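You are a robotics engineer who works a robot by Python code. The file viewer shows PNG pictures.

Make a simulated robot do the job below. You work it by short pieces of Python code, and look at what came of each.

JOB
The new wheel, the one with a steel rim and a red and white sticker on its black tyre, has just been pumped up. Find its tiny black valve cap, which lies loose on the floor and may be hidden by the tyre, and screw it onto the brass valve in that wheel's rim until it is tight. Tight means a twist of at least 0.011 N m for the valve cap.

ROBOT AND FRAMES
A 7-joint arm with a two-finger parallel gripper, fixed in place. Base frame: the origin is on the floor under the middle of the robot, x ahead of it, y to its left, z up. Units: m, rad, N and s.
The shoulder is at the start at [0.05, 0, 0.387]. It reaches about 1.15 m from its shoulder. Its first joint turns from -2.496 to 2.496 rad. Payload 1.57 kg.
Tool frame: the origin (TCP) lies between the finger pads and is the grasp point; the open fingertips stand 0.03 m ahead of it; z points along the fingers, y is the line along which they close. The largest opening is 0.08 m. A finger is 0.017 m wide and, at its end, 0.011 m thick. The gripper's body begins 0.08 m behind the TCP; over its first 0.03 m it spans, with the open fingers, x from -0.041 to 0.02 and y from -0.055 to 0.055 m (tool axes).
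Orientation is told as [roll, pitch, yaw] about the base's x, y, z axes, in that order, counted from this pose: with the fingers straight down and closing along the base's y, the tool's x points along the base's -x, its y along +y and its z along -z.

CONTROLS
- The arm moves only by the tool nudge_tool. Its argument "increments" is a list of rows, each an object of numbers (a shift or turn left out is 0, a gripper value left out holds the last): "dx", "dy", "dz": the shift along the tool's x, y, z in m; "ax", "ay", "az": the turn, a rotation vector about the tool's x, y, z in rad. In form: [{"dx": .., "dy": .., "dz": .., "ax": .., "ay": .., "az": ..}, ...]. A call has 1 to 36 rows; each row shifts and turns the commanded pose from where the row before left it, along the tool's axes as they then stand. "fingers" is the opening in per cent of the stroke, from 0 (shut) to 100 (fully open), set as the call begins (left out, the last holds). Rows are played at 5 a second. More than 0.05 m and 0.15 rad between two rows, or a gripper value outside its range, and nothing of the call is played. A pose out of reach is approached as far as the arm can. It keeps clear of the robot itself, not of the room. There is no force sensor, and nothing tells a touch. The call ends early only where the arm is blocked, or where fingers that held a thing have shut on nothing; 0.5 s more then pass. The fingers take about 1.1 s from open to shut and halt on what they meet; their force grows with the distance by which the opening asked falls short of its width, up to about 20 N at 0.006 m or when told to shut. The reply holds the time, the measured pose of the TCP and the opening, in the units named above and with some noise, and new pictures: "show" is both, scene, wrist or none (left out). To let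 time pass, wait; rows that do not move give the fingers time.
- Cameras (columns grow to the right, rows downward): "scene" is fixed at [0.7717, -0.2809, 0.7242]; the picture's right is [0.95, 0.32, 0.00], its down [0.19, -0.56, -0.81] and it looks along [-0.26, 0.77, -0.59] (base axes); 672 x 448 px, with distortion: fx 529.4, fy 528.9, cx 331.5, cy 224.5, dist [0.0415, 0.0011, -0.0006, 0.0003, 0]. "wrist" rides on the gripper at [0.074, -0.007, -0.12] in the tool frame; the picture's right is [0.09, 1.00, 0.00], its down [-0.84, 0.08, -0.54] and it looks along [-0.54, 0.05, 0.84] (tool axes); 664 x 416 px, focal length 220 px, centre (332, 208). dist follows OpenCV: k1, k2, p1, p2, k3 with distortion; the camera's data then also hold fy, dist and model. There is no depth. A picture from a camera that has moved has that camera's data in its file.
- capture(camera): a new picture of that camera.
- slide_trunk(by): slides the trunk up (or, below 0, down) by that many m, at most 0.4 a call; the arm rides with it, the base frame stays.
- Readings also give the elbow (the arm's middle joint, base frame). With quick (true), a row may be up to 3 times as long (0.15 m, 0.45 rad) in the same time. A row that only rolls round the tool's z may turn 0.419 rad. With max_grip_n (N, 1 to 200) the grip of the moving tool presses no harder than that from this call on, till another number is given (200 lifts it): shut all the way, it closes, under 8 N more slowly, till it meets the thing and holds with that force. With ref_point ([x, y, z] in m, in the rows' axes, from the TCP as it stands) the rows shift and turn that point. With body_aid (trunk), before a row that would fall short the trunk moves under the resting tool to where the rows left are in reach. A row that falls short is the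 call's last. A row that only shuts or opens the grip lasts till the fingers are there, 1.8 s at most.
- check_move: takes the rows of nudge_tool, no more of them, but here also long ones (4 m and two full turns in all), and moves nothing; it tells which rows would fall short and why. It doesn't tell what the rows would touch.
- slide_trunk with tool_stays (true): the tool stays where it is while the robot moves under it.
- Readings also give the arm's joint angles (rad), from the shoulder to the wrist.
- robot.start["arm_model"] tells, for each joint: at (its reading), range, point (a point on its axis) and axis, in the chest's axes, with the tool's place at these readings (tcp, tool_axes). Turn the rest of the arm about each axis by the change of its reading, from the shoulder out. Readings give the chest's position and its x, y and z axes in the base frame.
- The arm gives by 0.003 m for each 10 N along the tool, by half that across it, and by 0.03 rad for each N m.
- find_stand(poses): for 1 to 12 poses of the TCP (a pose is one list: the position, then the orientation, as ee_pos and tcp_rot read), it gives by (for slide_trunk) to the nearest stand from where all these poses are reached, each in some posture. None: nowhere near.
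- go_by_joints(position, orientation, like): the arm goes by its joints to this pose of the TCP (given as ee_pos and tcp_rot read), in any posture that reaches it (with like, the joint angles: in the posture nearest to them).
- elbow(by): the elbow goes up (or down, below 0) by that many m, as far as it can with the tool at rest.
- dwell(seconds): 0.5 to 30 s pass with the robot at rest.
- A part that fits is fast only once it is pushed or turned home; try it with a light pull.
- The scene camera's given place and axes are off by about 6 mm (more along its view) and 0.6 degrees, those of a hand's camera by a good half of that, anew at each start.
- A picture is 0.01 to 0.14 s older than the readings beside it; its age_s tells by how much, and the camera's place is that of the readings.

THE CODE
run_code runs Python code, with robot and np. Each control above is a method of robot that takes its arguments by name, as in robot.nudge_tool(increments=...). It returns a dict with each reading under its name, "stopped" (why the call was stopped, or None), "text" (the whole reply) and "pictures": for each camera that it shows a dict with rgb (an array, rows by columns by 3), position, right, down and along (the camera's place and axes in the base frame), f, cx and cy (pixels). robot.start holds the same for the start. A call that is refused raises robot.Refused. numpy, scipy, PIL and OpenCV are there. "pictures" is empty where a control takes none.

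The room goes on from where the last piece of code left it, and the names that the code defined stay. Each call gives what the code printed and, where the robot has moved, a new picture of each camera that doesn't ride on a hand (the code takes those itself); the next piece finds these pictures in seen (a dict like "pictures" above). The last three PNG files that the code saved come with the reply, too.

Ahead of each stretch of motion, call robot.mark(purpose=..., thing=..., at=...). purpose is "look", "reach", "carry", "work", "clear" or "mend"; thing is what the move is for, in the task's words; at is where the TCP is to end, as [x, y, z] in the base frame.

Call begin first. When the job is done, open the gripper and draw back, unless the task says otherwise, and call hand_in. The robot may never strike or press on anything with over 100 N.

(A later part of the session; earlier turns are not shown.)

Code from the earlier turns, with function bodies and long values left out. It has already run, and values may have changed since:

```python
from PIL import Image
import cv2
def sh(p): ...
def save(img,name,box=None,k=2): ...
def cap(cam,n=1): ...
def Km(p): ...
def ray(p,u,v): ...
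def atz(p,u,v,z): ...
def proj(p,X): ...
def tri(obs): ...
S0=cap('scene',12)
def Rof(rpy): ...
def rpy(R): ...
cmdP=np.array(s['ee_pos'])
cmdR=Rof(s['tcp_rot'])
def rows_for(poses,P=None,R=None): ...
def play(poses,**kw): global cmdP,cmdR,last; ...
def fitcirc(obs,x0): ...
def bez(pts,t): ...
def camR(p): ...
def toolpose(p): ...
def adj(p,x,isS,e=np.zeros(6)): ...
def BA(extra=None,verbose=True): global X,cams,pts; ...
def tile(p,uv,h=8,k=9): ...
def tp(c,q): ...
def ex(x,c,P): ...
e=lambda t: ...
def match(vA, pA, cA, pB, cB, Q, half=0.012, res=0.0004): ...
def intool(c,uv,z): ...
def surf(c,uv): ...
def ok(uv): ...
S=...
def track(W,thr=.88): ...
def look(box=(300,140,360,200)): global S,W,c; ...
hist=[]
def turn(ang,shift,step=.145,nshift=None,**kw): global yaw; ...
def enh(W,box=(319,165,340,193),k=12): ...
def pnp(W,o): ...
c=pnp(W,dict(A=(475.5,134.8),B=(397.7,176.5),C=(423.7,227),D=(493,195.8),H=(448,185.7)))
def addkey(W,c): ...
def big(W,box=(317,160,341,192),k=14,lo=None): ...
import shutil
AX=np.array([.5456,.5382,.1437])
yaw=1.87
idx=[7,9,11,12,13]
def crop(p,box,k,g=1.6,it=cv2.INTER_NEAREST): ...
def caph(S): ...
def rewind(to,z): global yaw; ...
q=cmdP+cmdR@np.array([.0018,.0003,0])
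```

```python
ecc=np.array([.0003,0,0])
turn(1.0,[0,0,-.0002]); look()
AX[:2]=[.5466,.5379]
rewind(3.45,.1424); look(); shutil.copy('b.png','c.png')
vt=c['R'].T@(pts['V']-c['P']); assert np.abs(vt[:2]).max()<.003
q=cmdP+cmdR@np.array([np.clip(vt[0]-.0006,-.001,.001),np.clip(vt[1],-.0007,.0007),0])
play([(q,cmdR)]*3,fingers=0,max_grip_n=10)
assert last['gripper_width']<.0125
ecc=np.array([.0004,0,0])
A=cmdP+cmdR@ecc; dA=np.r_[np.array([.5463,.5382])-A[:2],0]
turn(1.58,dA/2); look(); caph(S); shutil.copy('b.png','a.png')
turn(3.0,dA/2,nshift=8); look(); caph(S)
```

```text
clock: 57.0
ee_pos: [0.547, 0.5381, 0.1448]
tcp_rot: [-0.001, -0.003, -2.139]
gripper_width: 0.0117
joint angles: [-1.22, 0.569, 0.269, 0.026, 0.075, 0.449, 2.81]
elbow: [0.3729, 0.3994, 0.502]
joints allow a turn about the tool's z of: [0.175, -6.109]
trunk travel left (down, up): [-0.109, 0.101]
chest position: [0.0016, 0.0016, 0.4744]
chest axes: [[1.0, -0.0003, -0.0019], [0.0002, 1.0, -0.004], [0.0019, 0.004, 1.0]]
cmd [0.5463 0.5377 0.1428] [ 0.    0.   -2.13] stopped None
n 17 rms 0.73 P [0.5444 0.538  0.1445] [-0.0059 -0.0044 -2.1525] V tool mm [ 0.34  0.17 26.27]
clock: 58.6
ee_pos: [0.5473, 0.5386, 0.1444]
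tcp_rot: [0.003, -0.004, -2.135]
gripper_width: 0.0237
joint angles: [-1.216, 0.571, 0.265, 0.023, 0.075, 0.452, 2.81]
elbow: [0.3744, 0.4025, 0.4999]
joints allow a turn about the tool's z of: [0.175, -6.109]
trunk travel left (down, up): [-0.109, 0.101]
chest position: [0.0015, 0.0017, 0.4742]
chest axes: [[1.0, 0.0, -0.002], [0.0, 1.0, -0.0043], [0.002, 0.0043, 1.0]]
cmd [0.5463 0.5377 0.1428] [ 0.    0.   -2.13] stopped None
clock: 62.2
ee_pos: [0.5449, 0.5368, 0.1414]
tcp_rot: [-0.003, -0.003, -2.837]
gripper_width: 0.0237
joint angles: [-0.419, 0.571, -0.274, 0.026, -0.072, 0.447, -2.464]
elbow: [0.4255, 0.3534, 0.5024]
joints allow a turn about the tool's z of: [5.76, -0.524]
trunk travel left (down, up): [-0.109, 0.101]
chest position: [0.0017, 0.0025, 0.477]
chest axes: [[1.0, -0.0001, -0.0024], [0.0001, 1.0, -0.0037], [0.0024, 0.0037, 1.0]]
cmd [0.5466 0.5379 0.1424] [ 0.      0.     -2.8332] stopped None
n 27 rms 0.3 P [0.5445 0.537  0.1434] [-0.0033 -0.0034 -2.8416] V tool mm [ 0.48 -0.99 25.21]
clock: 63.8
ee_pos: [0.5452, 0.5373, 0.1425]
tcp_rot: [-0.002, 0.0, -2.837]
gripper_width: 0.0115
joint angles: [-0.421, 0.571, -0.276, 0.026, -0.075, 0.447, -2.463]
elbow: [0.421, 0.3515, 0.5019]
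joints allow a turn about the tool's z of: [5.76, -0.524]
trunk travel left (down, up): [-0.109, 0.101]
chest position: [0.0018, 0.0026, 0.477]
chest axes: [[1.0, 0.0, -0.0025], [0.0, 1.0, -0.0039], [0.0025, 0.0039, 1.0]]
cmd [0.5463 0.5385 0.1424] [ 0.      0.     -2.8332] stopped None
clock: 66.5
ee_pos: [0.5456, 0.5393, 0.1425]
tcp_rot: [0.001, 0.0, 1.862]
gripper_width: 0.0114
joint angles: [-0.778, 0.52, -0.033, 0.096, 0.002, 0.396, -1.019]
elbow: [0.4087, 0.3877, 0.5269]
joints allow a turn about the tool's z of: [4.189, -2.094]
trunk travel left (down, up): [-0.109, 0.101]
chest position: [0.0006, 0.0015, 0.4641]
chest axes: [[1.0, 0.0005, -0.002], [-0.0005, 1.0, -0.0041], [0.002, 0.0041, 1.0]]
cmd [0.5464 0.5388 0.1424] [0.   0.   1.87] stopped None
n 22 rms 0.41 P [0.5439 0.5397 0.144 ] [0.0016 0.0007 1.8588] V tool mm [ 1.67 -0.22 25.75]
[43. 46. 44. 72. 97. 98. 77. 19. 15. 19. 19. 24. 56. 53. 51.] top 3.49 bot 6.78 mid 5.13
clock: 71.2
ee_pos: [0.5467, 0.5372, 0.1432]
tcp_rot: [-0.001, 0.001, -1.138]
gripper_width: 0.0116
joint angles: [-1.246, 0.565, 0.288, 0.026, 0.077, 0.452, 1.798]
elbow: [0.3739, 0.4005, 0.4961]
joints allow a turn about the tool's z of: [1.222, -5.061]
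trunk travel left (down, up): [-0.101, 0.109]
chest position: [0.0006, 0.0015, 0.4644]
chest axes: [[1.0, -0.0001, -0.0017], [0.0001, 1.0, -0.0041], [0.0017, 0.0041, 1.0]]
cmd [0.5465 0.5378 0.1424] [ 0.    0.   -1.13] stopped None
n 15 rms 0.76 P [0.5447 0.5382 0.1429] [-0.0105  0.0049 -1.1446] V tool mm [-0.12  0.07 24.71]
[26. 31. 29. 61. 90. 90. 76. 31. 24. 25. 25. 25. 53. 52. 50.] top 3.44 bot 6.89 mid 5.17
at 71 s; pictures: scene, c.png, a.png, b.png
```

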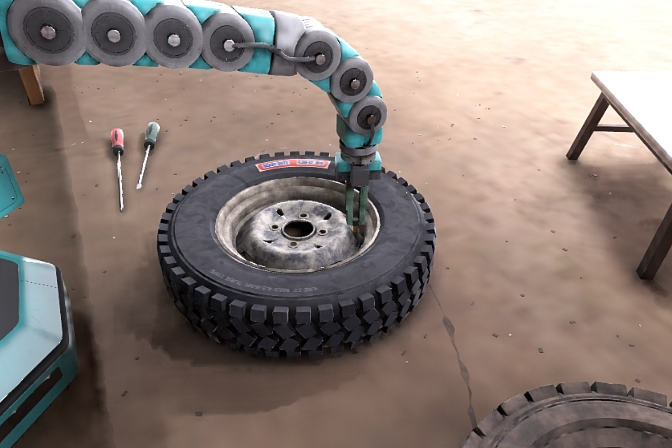

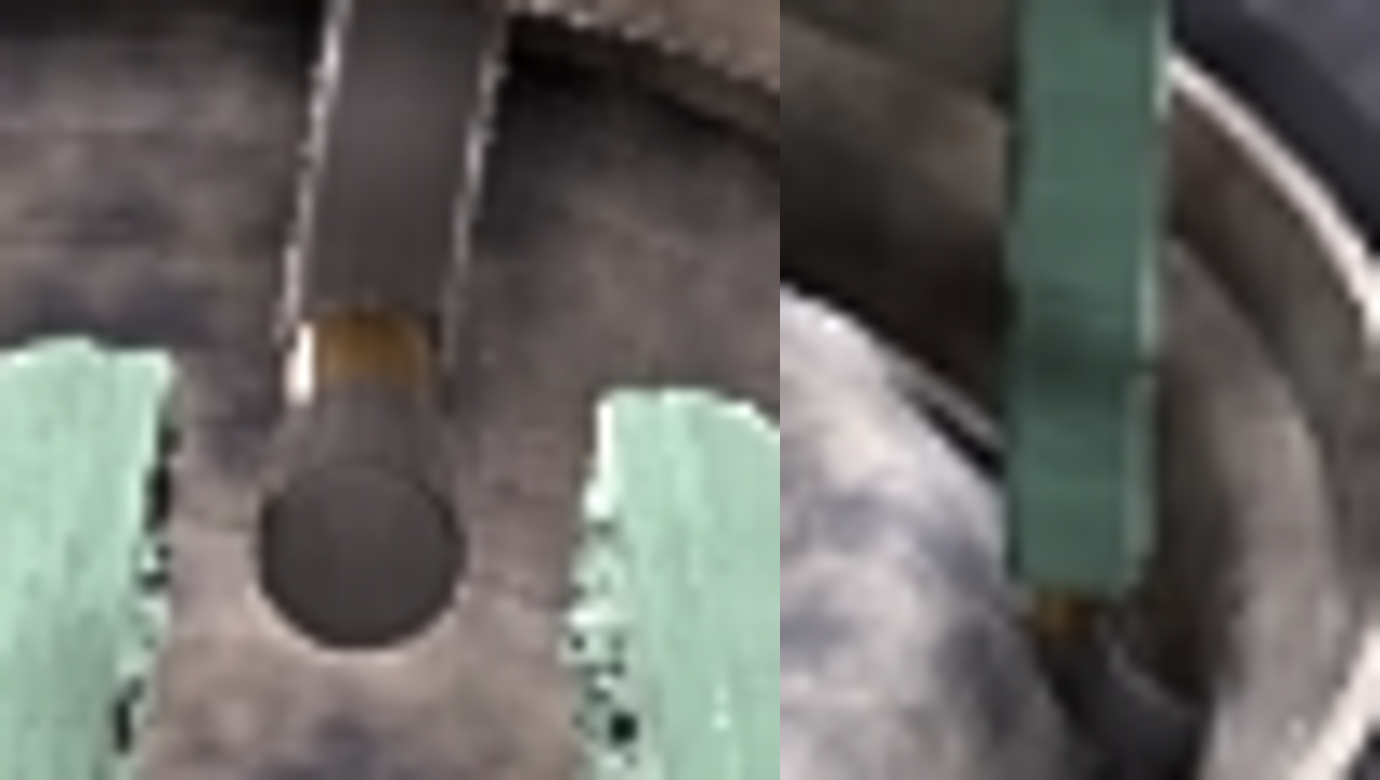

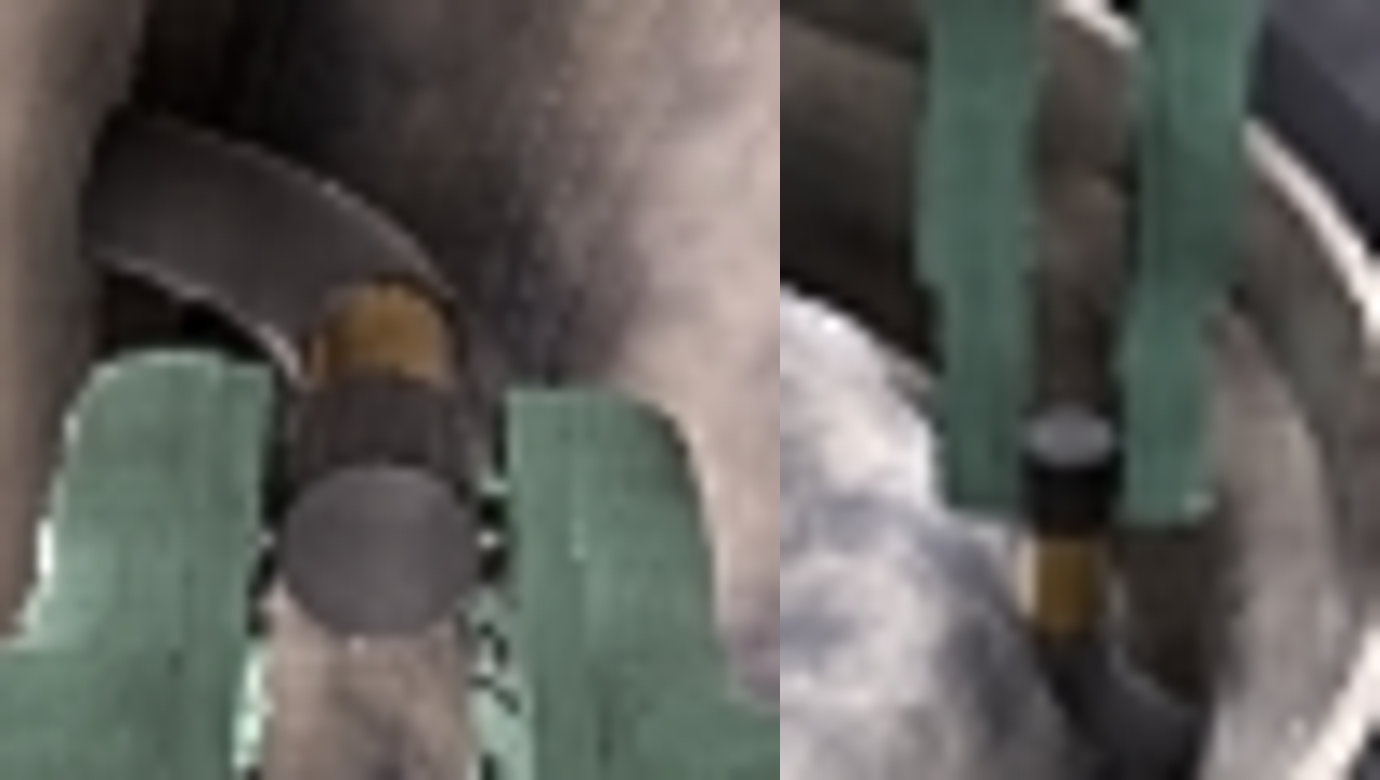

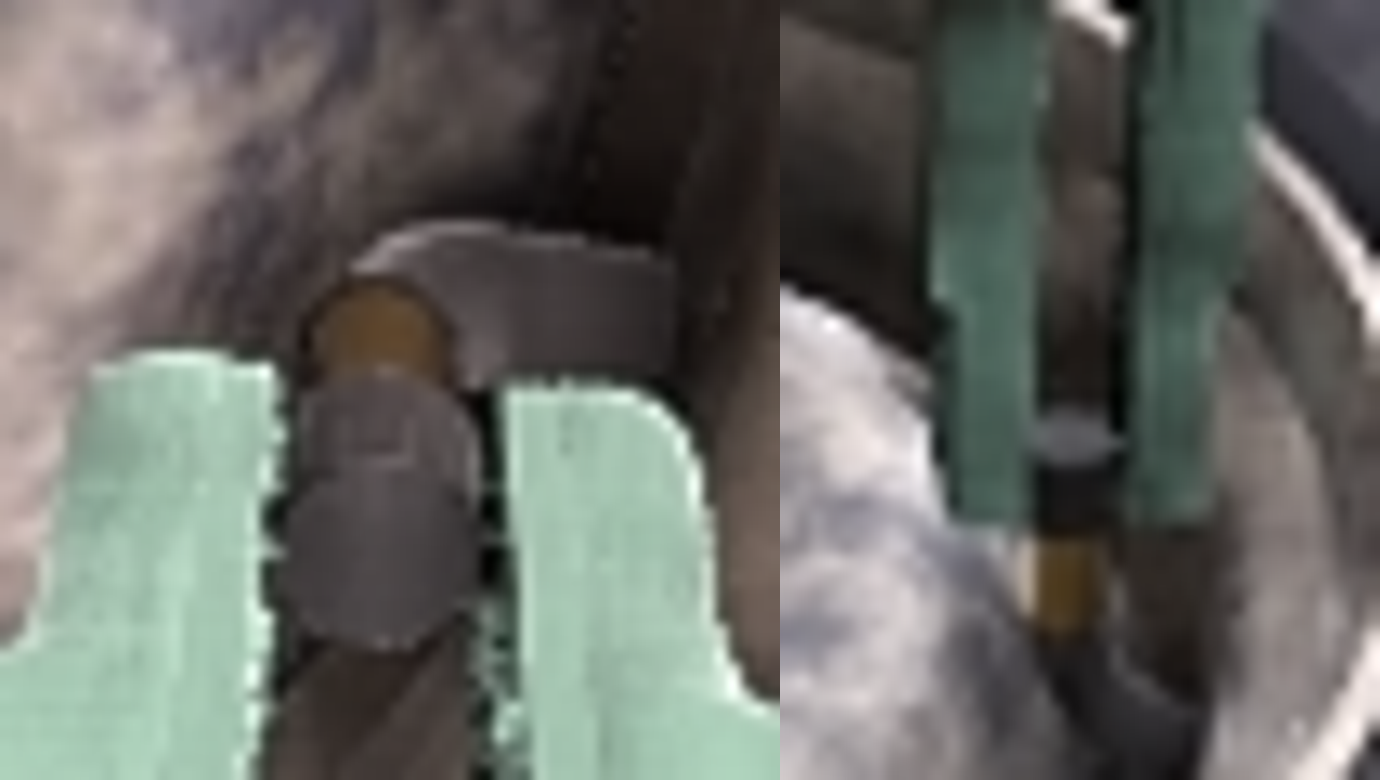

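```python
robot.mark(purpose='work',thing='valve cap',at=(cmdP+[0,0,.0025]).tolist())
Pa=cmdP.copy()
play([(Pa+[0,0,.0012],cmdR),(Pa+[0,0,.0025],cmdR)])
look(); caph(S)
```

```text
clock: 71.7
ee_pos: [0.5467, 0.5372, 0.1433]
tcp_rot: [-0.003, 0.001, -1.137]
gripper_width: 0.0116
joint angles: [-1.246, 0.565, 0.288, 0.026, 0.075, 0.454, 1.796]
elbow: [0.3739, 0.4005, 0.4961]
joints allow a turn about the tool's z of: [1.222, -5.061]
trunk travel left (down, up): [-0.101, 0.109]
chest position: [0.0009, 0.0017, 0.4642]
chest axes: [[1.0, 0.0, -0.0023], [0.0, 1.0, -0.0047], [0.0023, 0.0047, 1.0]]
cmd [0.5465 0.5378 0.1449] [ 0.    0.   -1.13] stopped None
n 15 rms 0.77 P [0.5447 0.5384 0.143 ] [-0.0123  0.0027 -1.1435] V tool mm [-0.19  0.1  24.78]
[26. 30. 28. 67. 91. 92. 75. 23. 17. 20. 20. 24. 54. 52. 49.] top 3.39 bot 6.84 mid 5.11
at 72 s; pictures: scene, b.png
```

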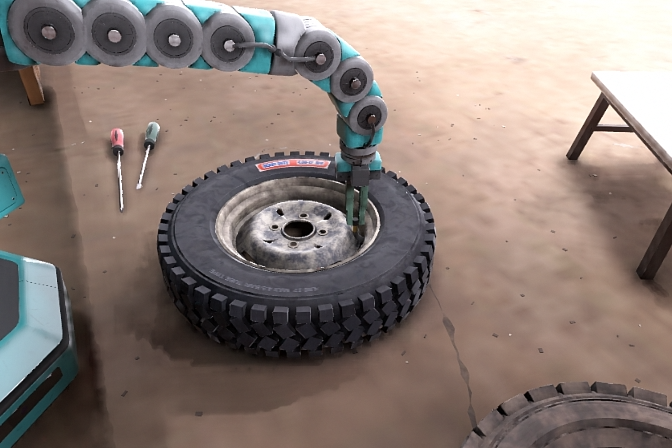

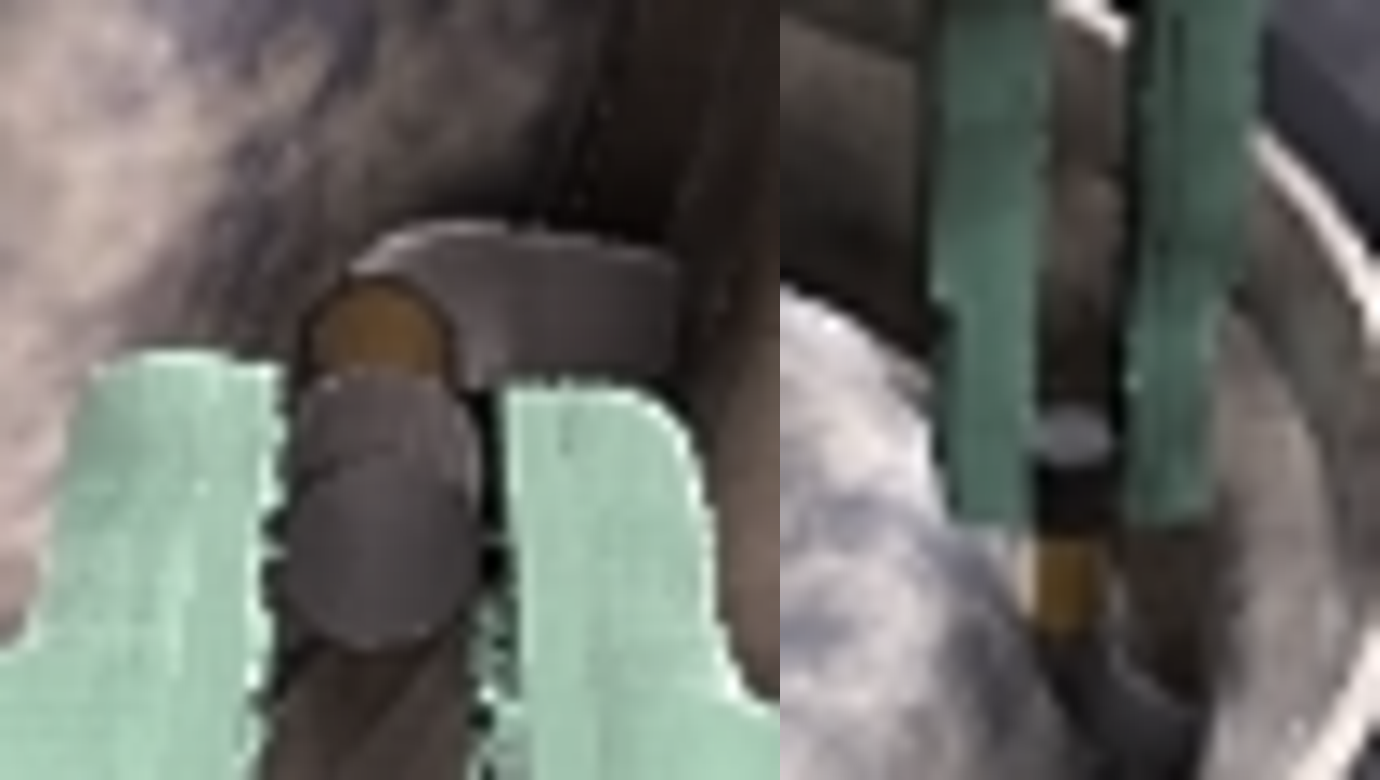

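```python
Pa=cmdP.copy()
robot.mark(purpose='clear',thing='valve cap',at=(Pa+[0,0,.14]).tolist())
play([(Pa,cmdR)],fingers=40)
assert last['gripper_width']>.025
play([(Pa+[0,0,z],cmdR) for z in (.012,.035,.068,.102,.127,.14)])
Wf=cap('wrist',12); Sf=cap('scene',16); caph(Sf)
save(Wf,'a.png',(295,95,365,165),12); save(Sf,'b.png',(336,205,376,245),20)
Image.fromarray(np.clip(np.abs(Sf['rgb']-S0['rgb'])*4,0,255).astype(np.uint8)).save('c.png')
```

```text
clock: 72.5
ee_pos: [0.5465, 0.5365, 0.1452]
tcp_rot: [-0.004, 0.0, -1.138]
gripper_width: 0.0313
joint angles: [-1.244, 0.565, 0.288, 0.024, 0.075, 0.457, 1.796]
elbow: [0.3733, 0.4008, 0.4987]
joints allow a turn about the tool's z of: [1.222, -5.061]
trunk travel left (down, up): [-0.101, 0.109]
chest position: [0.0007, 0.0014, 0.4644]
chest axes: [[1.0, 0.0, -0.0019], [0.0, 1.0, -0.0042], [0.0019, 0.0042, 1.0]]
cmd [0.5465 0.5378 0.1449] [ 0.    0.   -1.13] stopped None
clock: 74.2
ee_pos: [0.5463, 0.5387, 0.2848]
tcp_rot: [-0.004, 0.0, -1.138]
gripper_width: 0.0313
joint angles: [-1.276, 0.478, 0.307, 0.035, -0.073, 0.513, 1.808]
elbow: [0.3617, 0.3924, 0.6049]
joints allow a turn about the tool's z of: [1.222, -5.061]
trunk travel left (down, up): [-0.107, 0.103]
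chest position: [0.0007, 0.0015, 0.4644]
chest axes: [[1.0, 0.0, -0.0018], [0.0, 1.0, -0.0042], [0.0018, 0.0042, 1.0]]
cmd [0.5465 0.5378 0.2849] [ 0.    0.   -1.13] stopped None
[ 43.  43.  38. 100. 156. 157. 130.  47.  35.  36.  34.  32.  62.  56.  53.] top 3.54 bot 6.87 mid 5.20
at 74 s; pictures: scene, a.png, b.png, c.png
```

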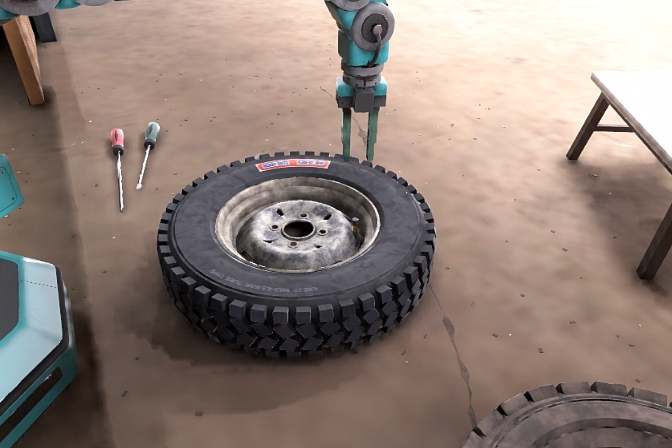

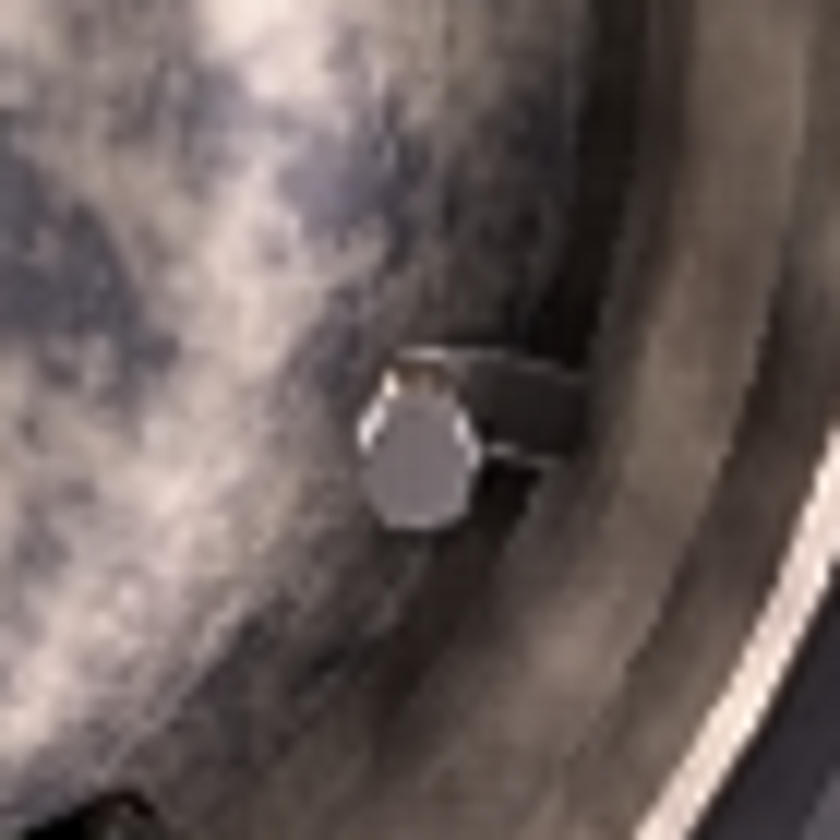

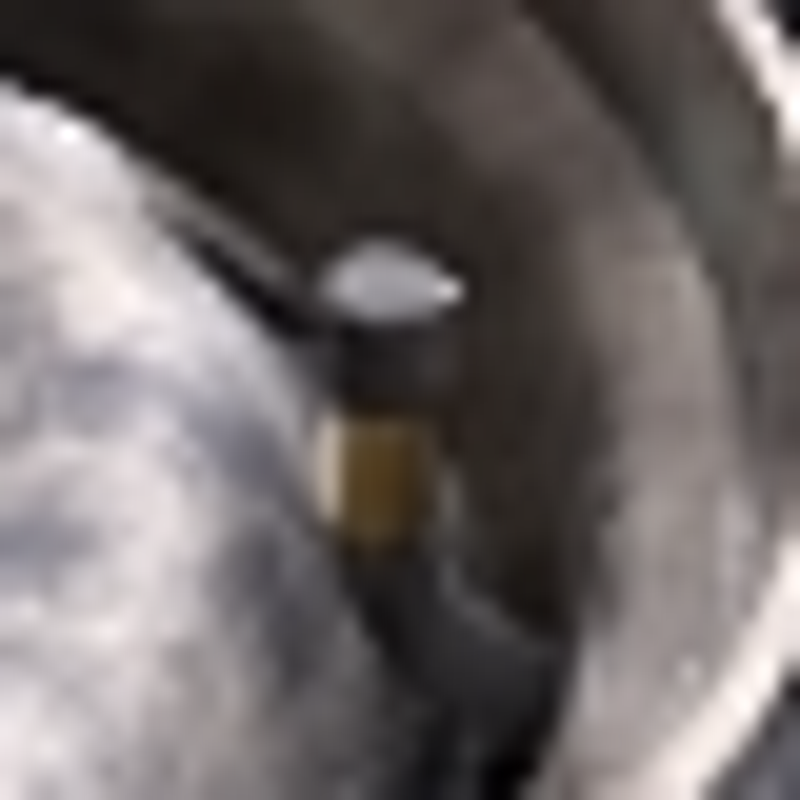

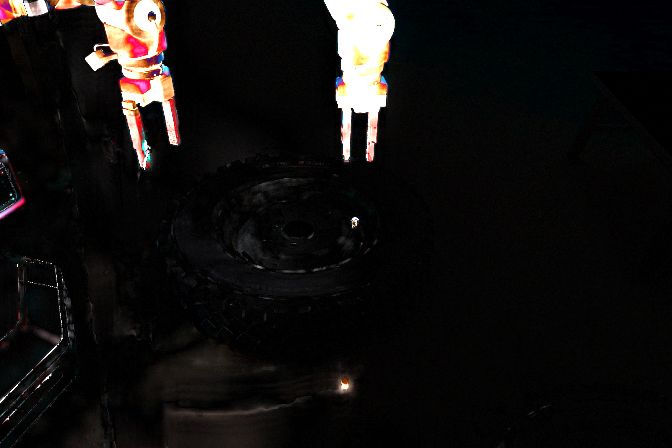

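Request:
hand_in()

```text
Handed in.
```

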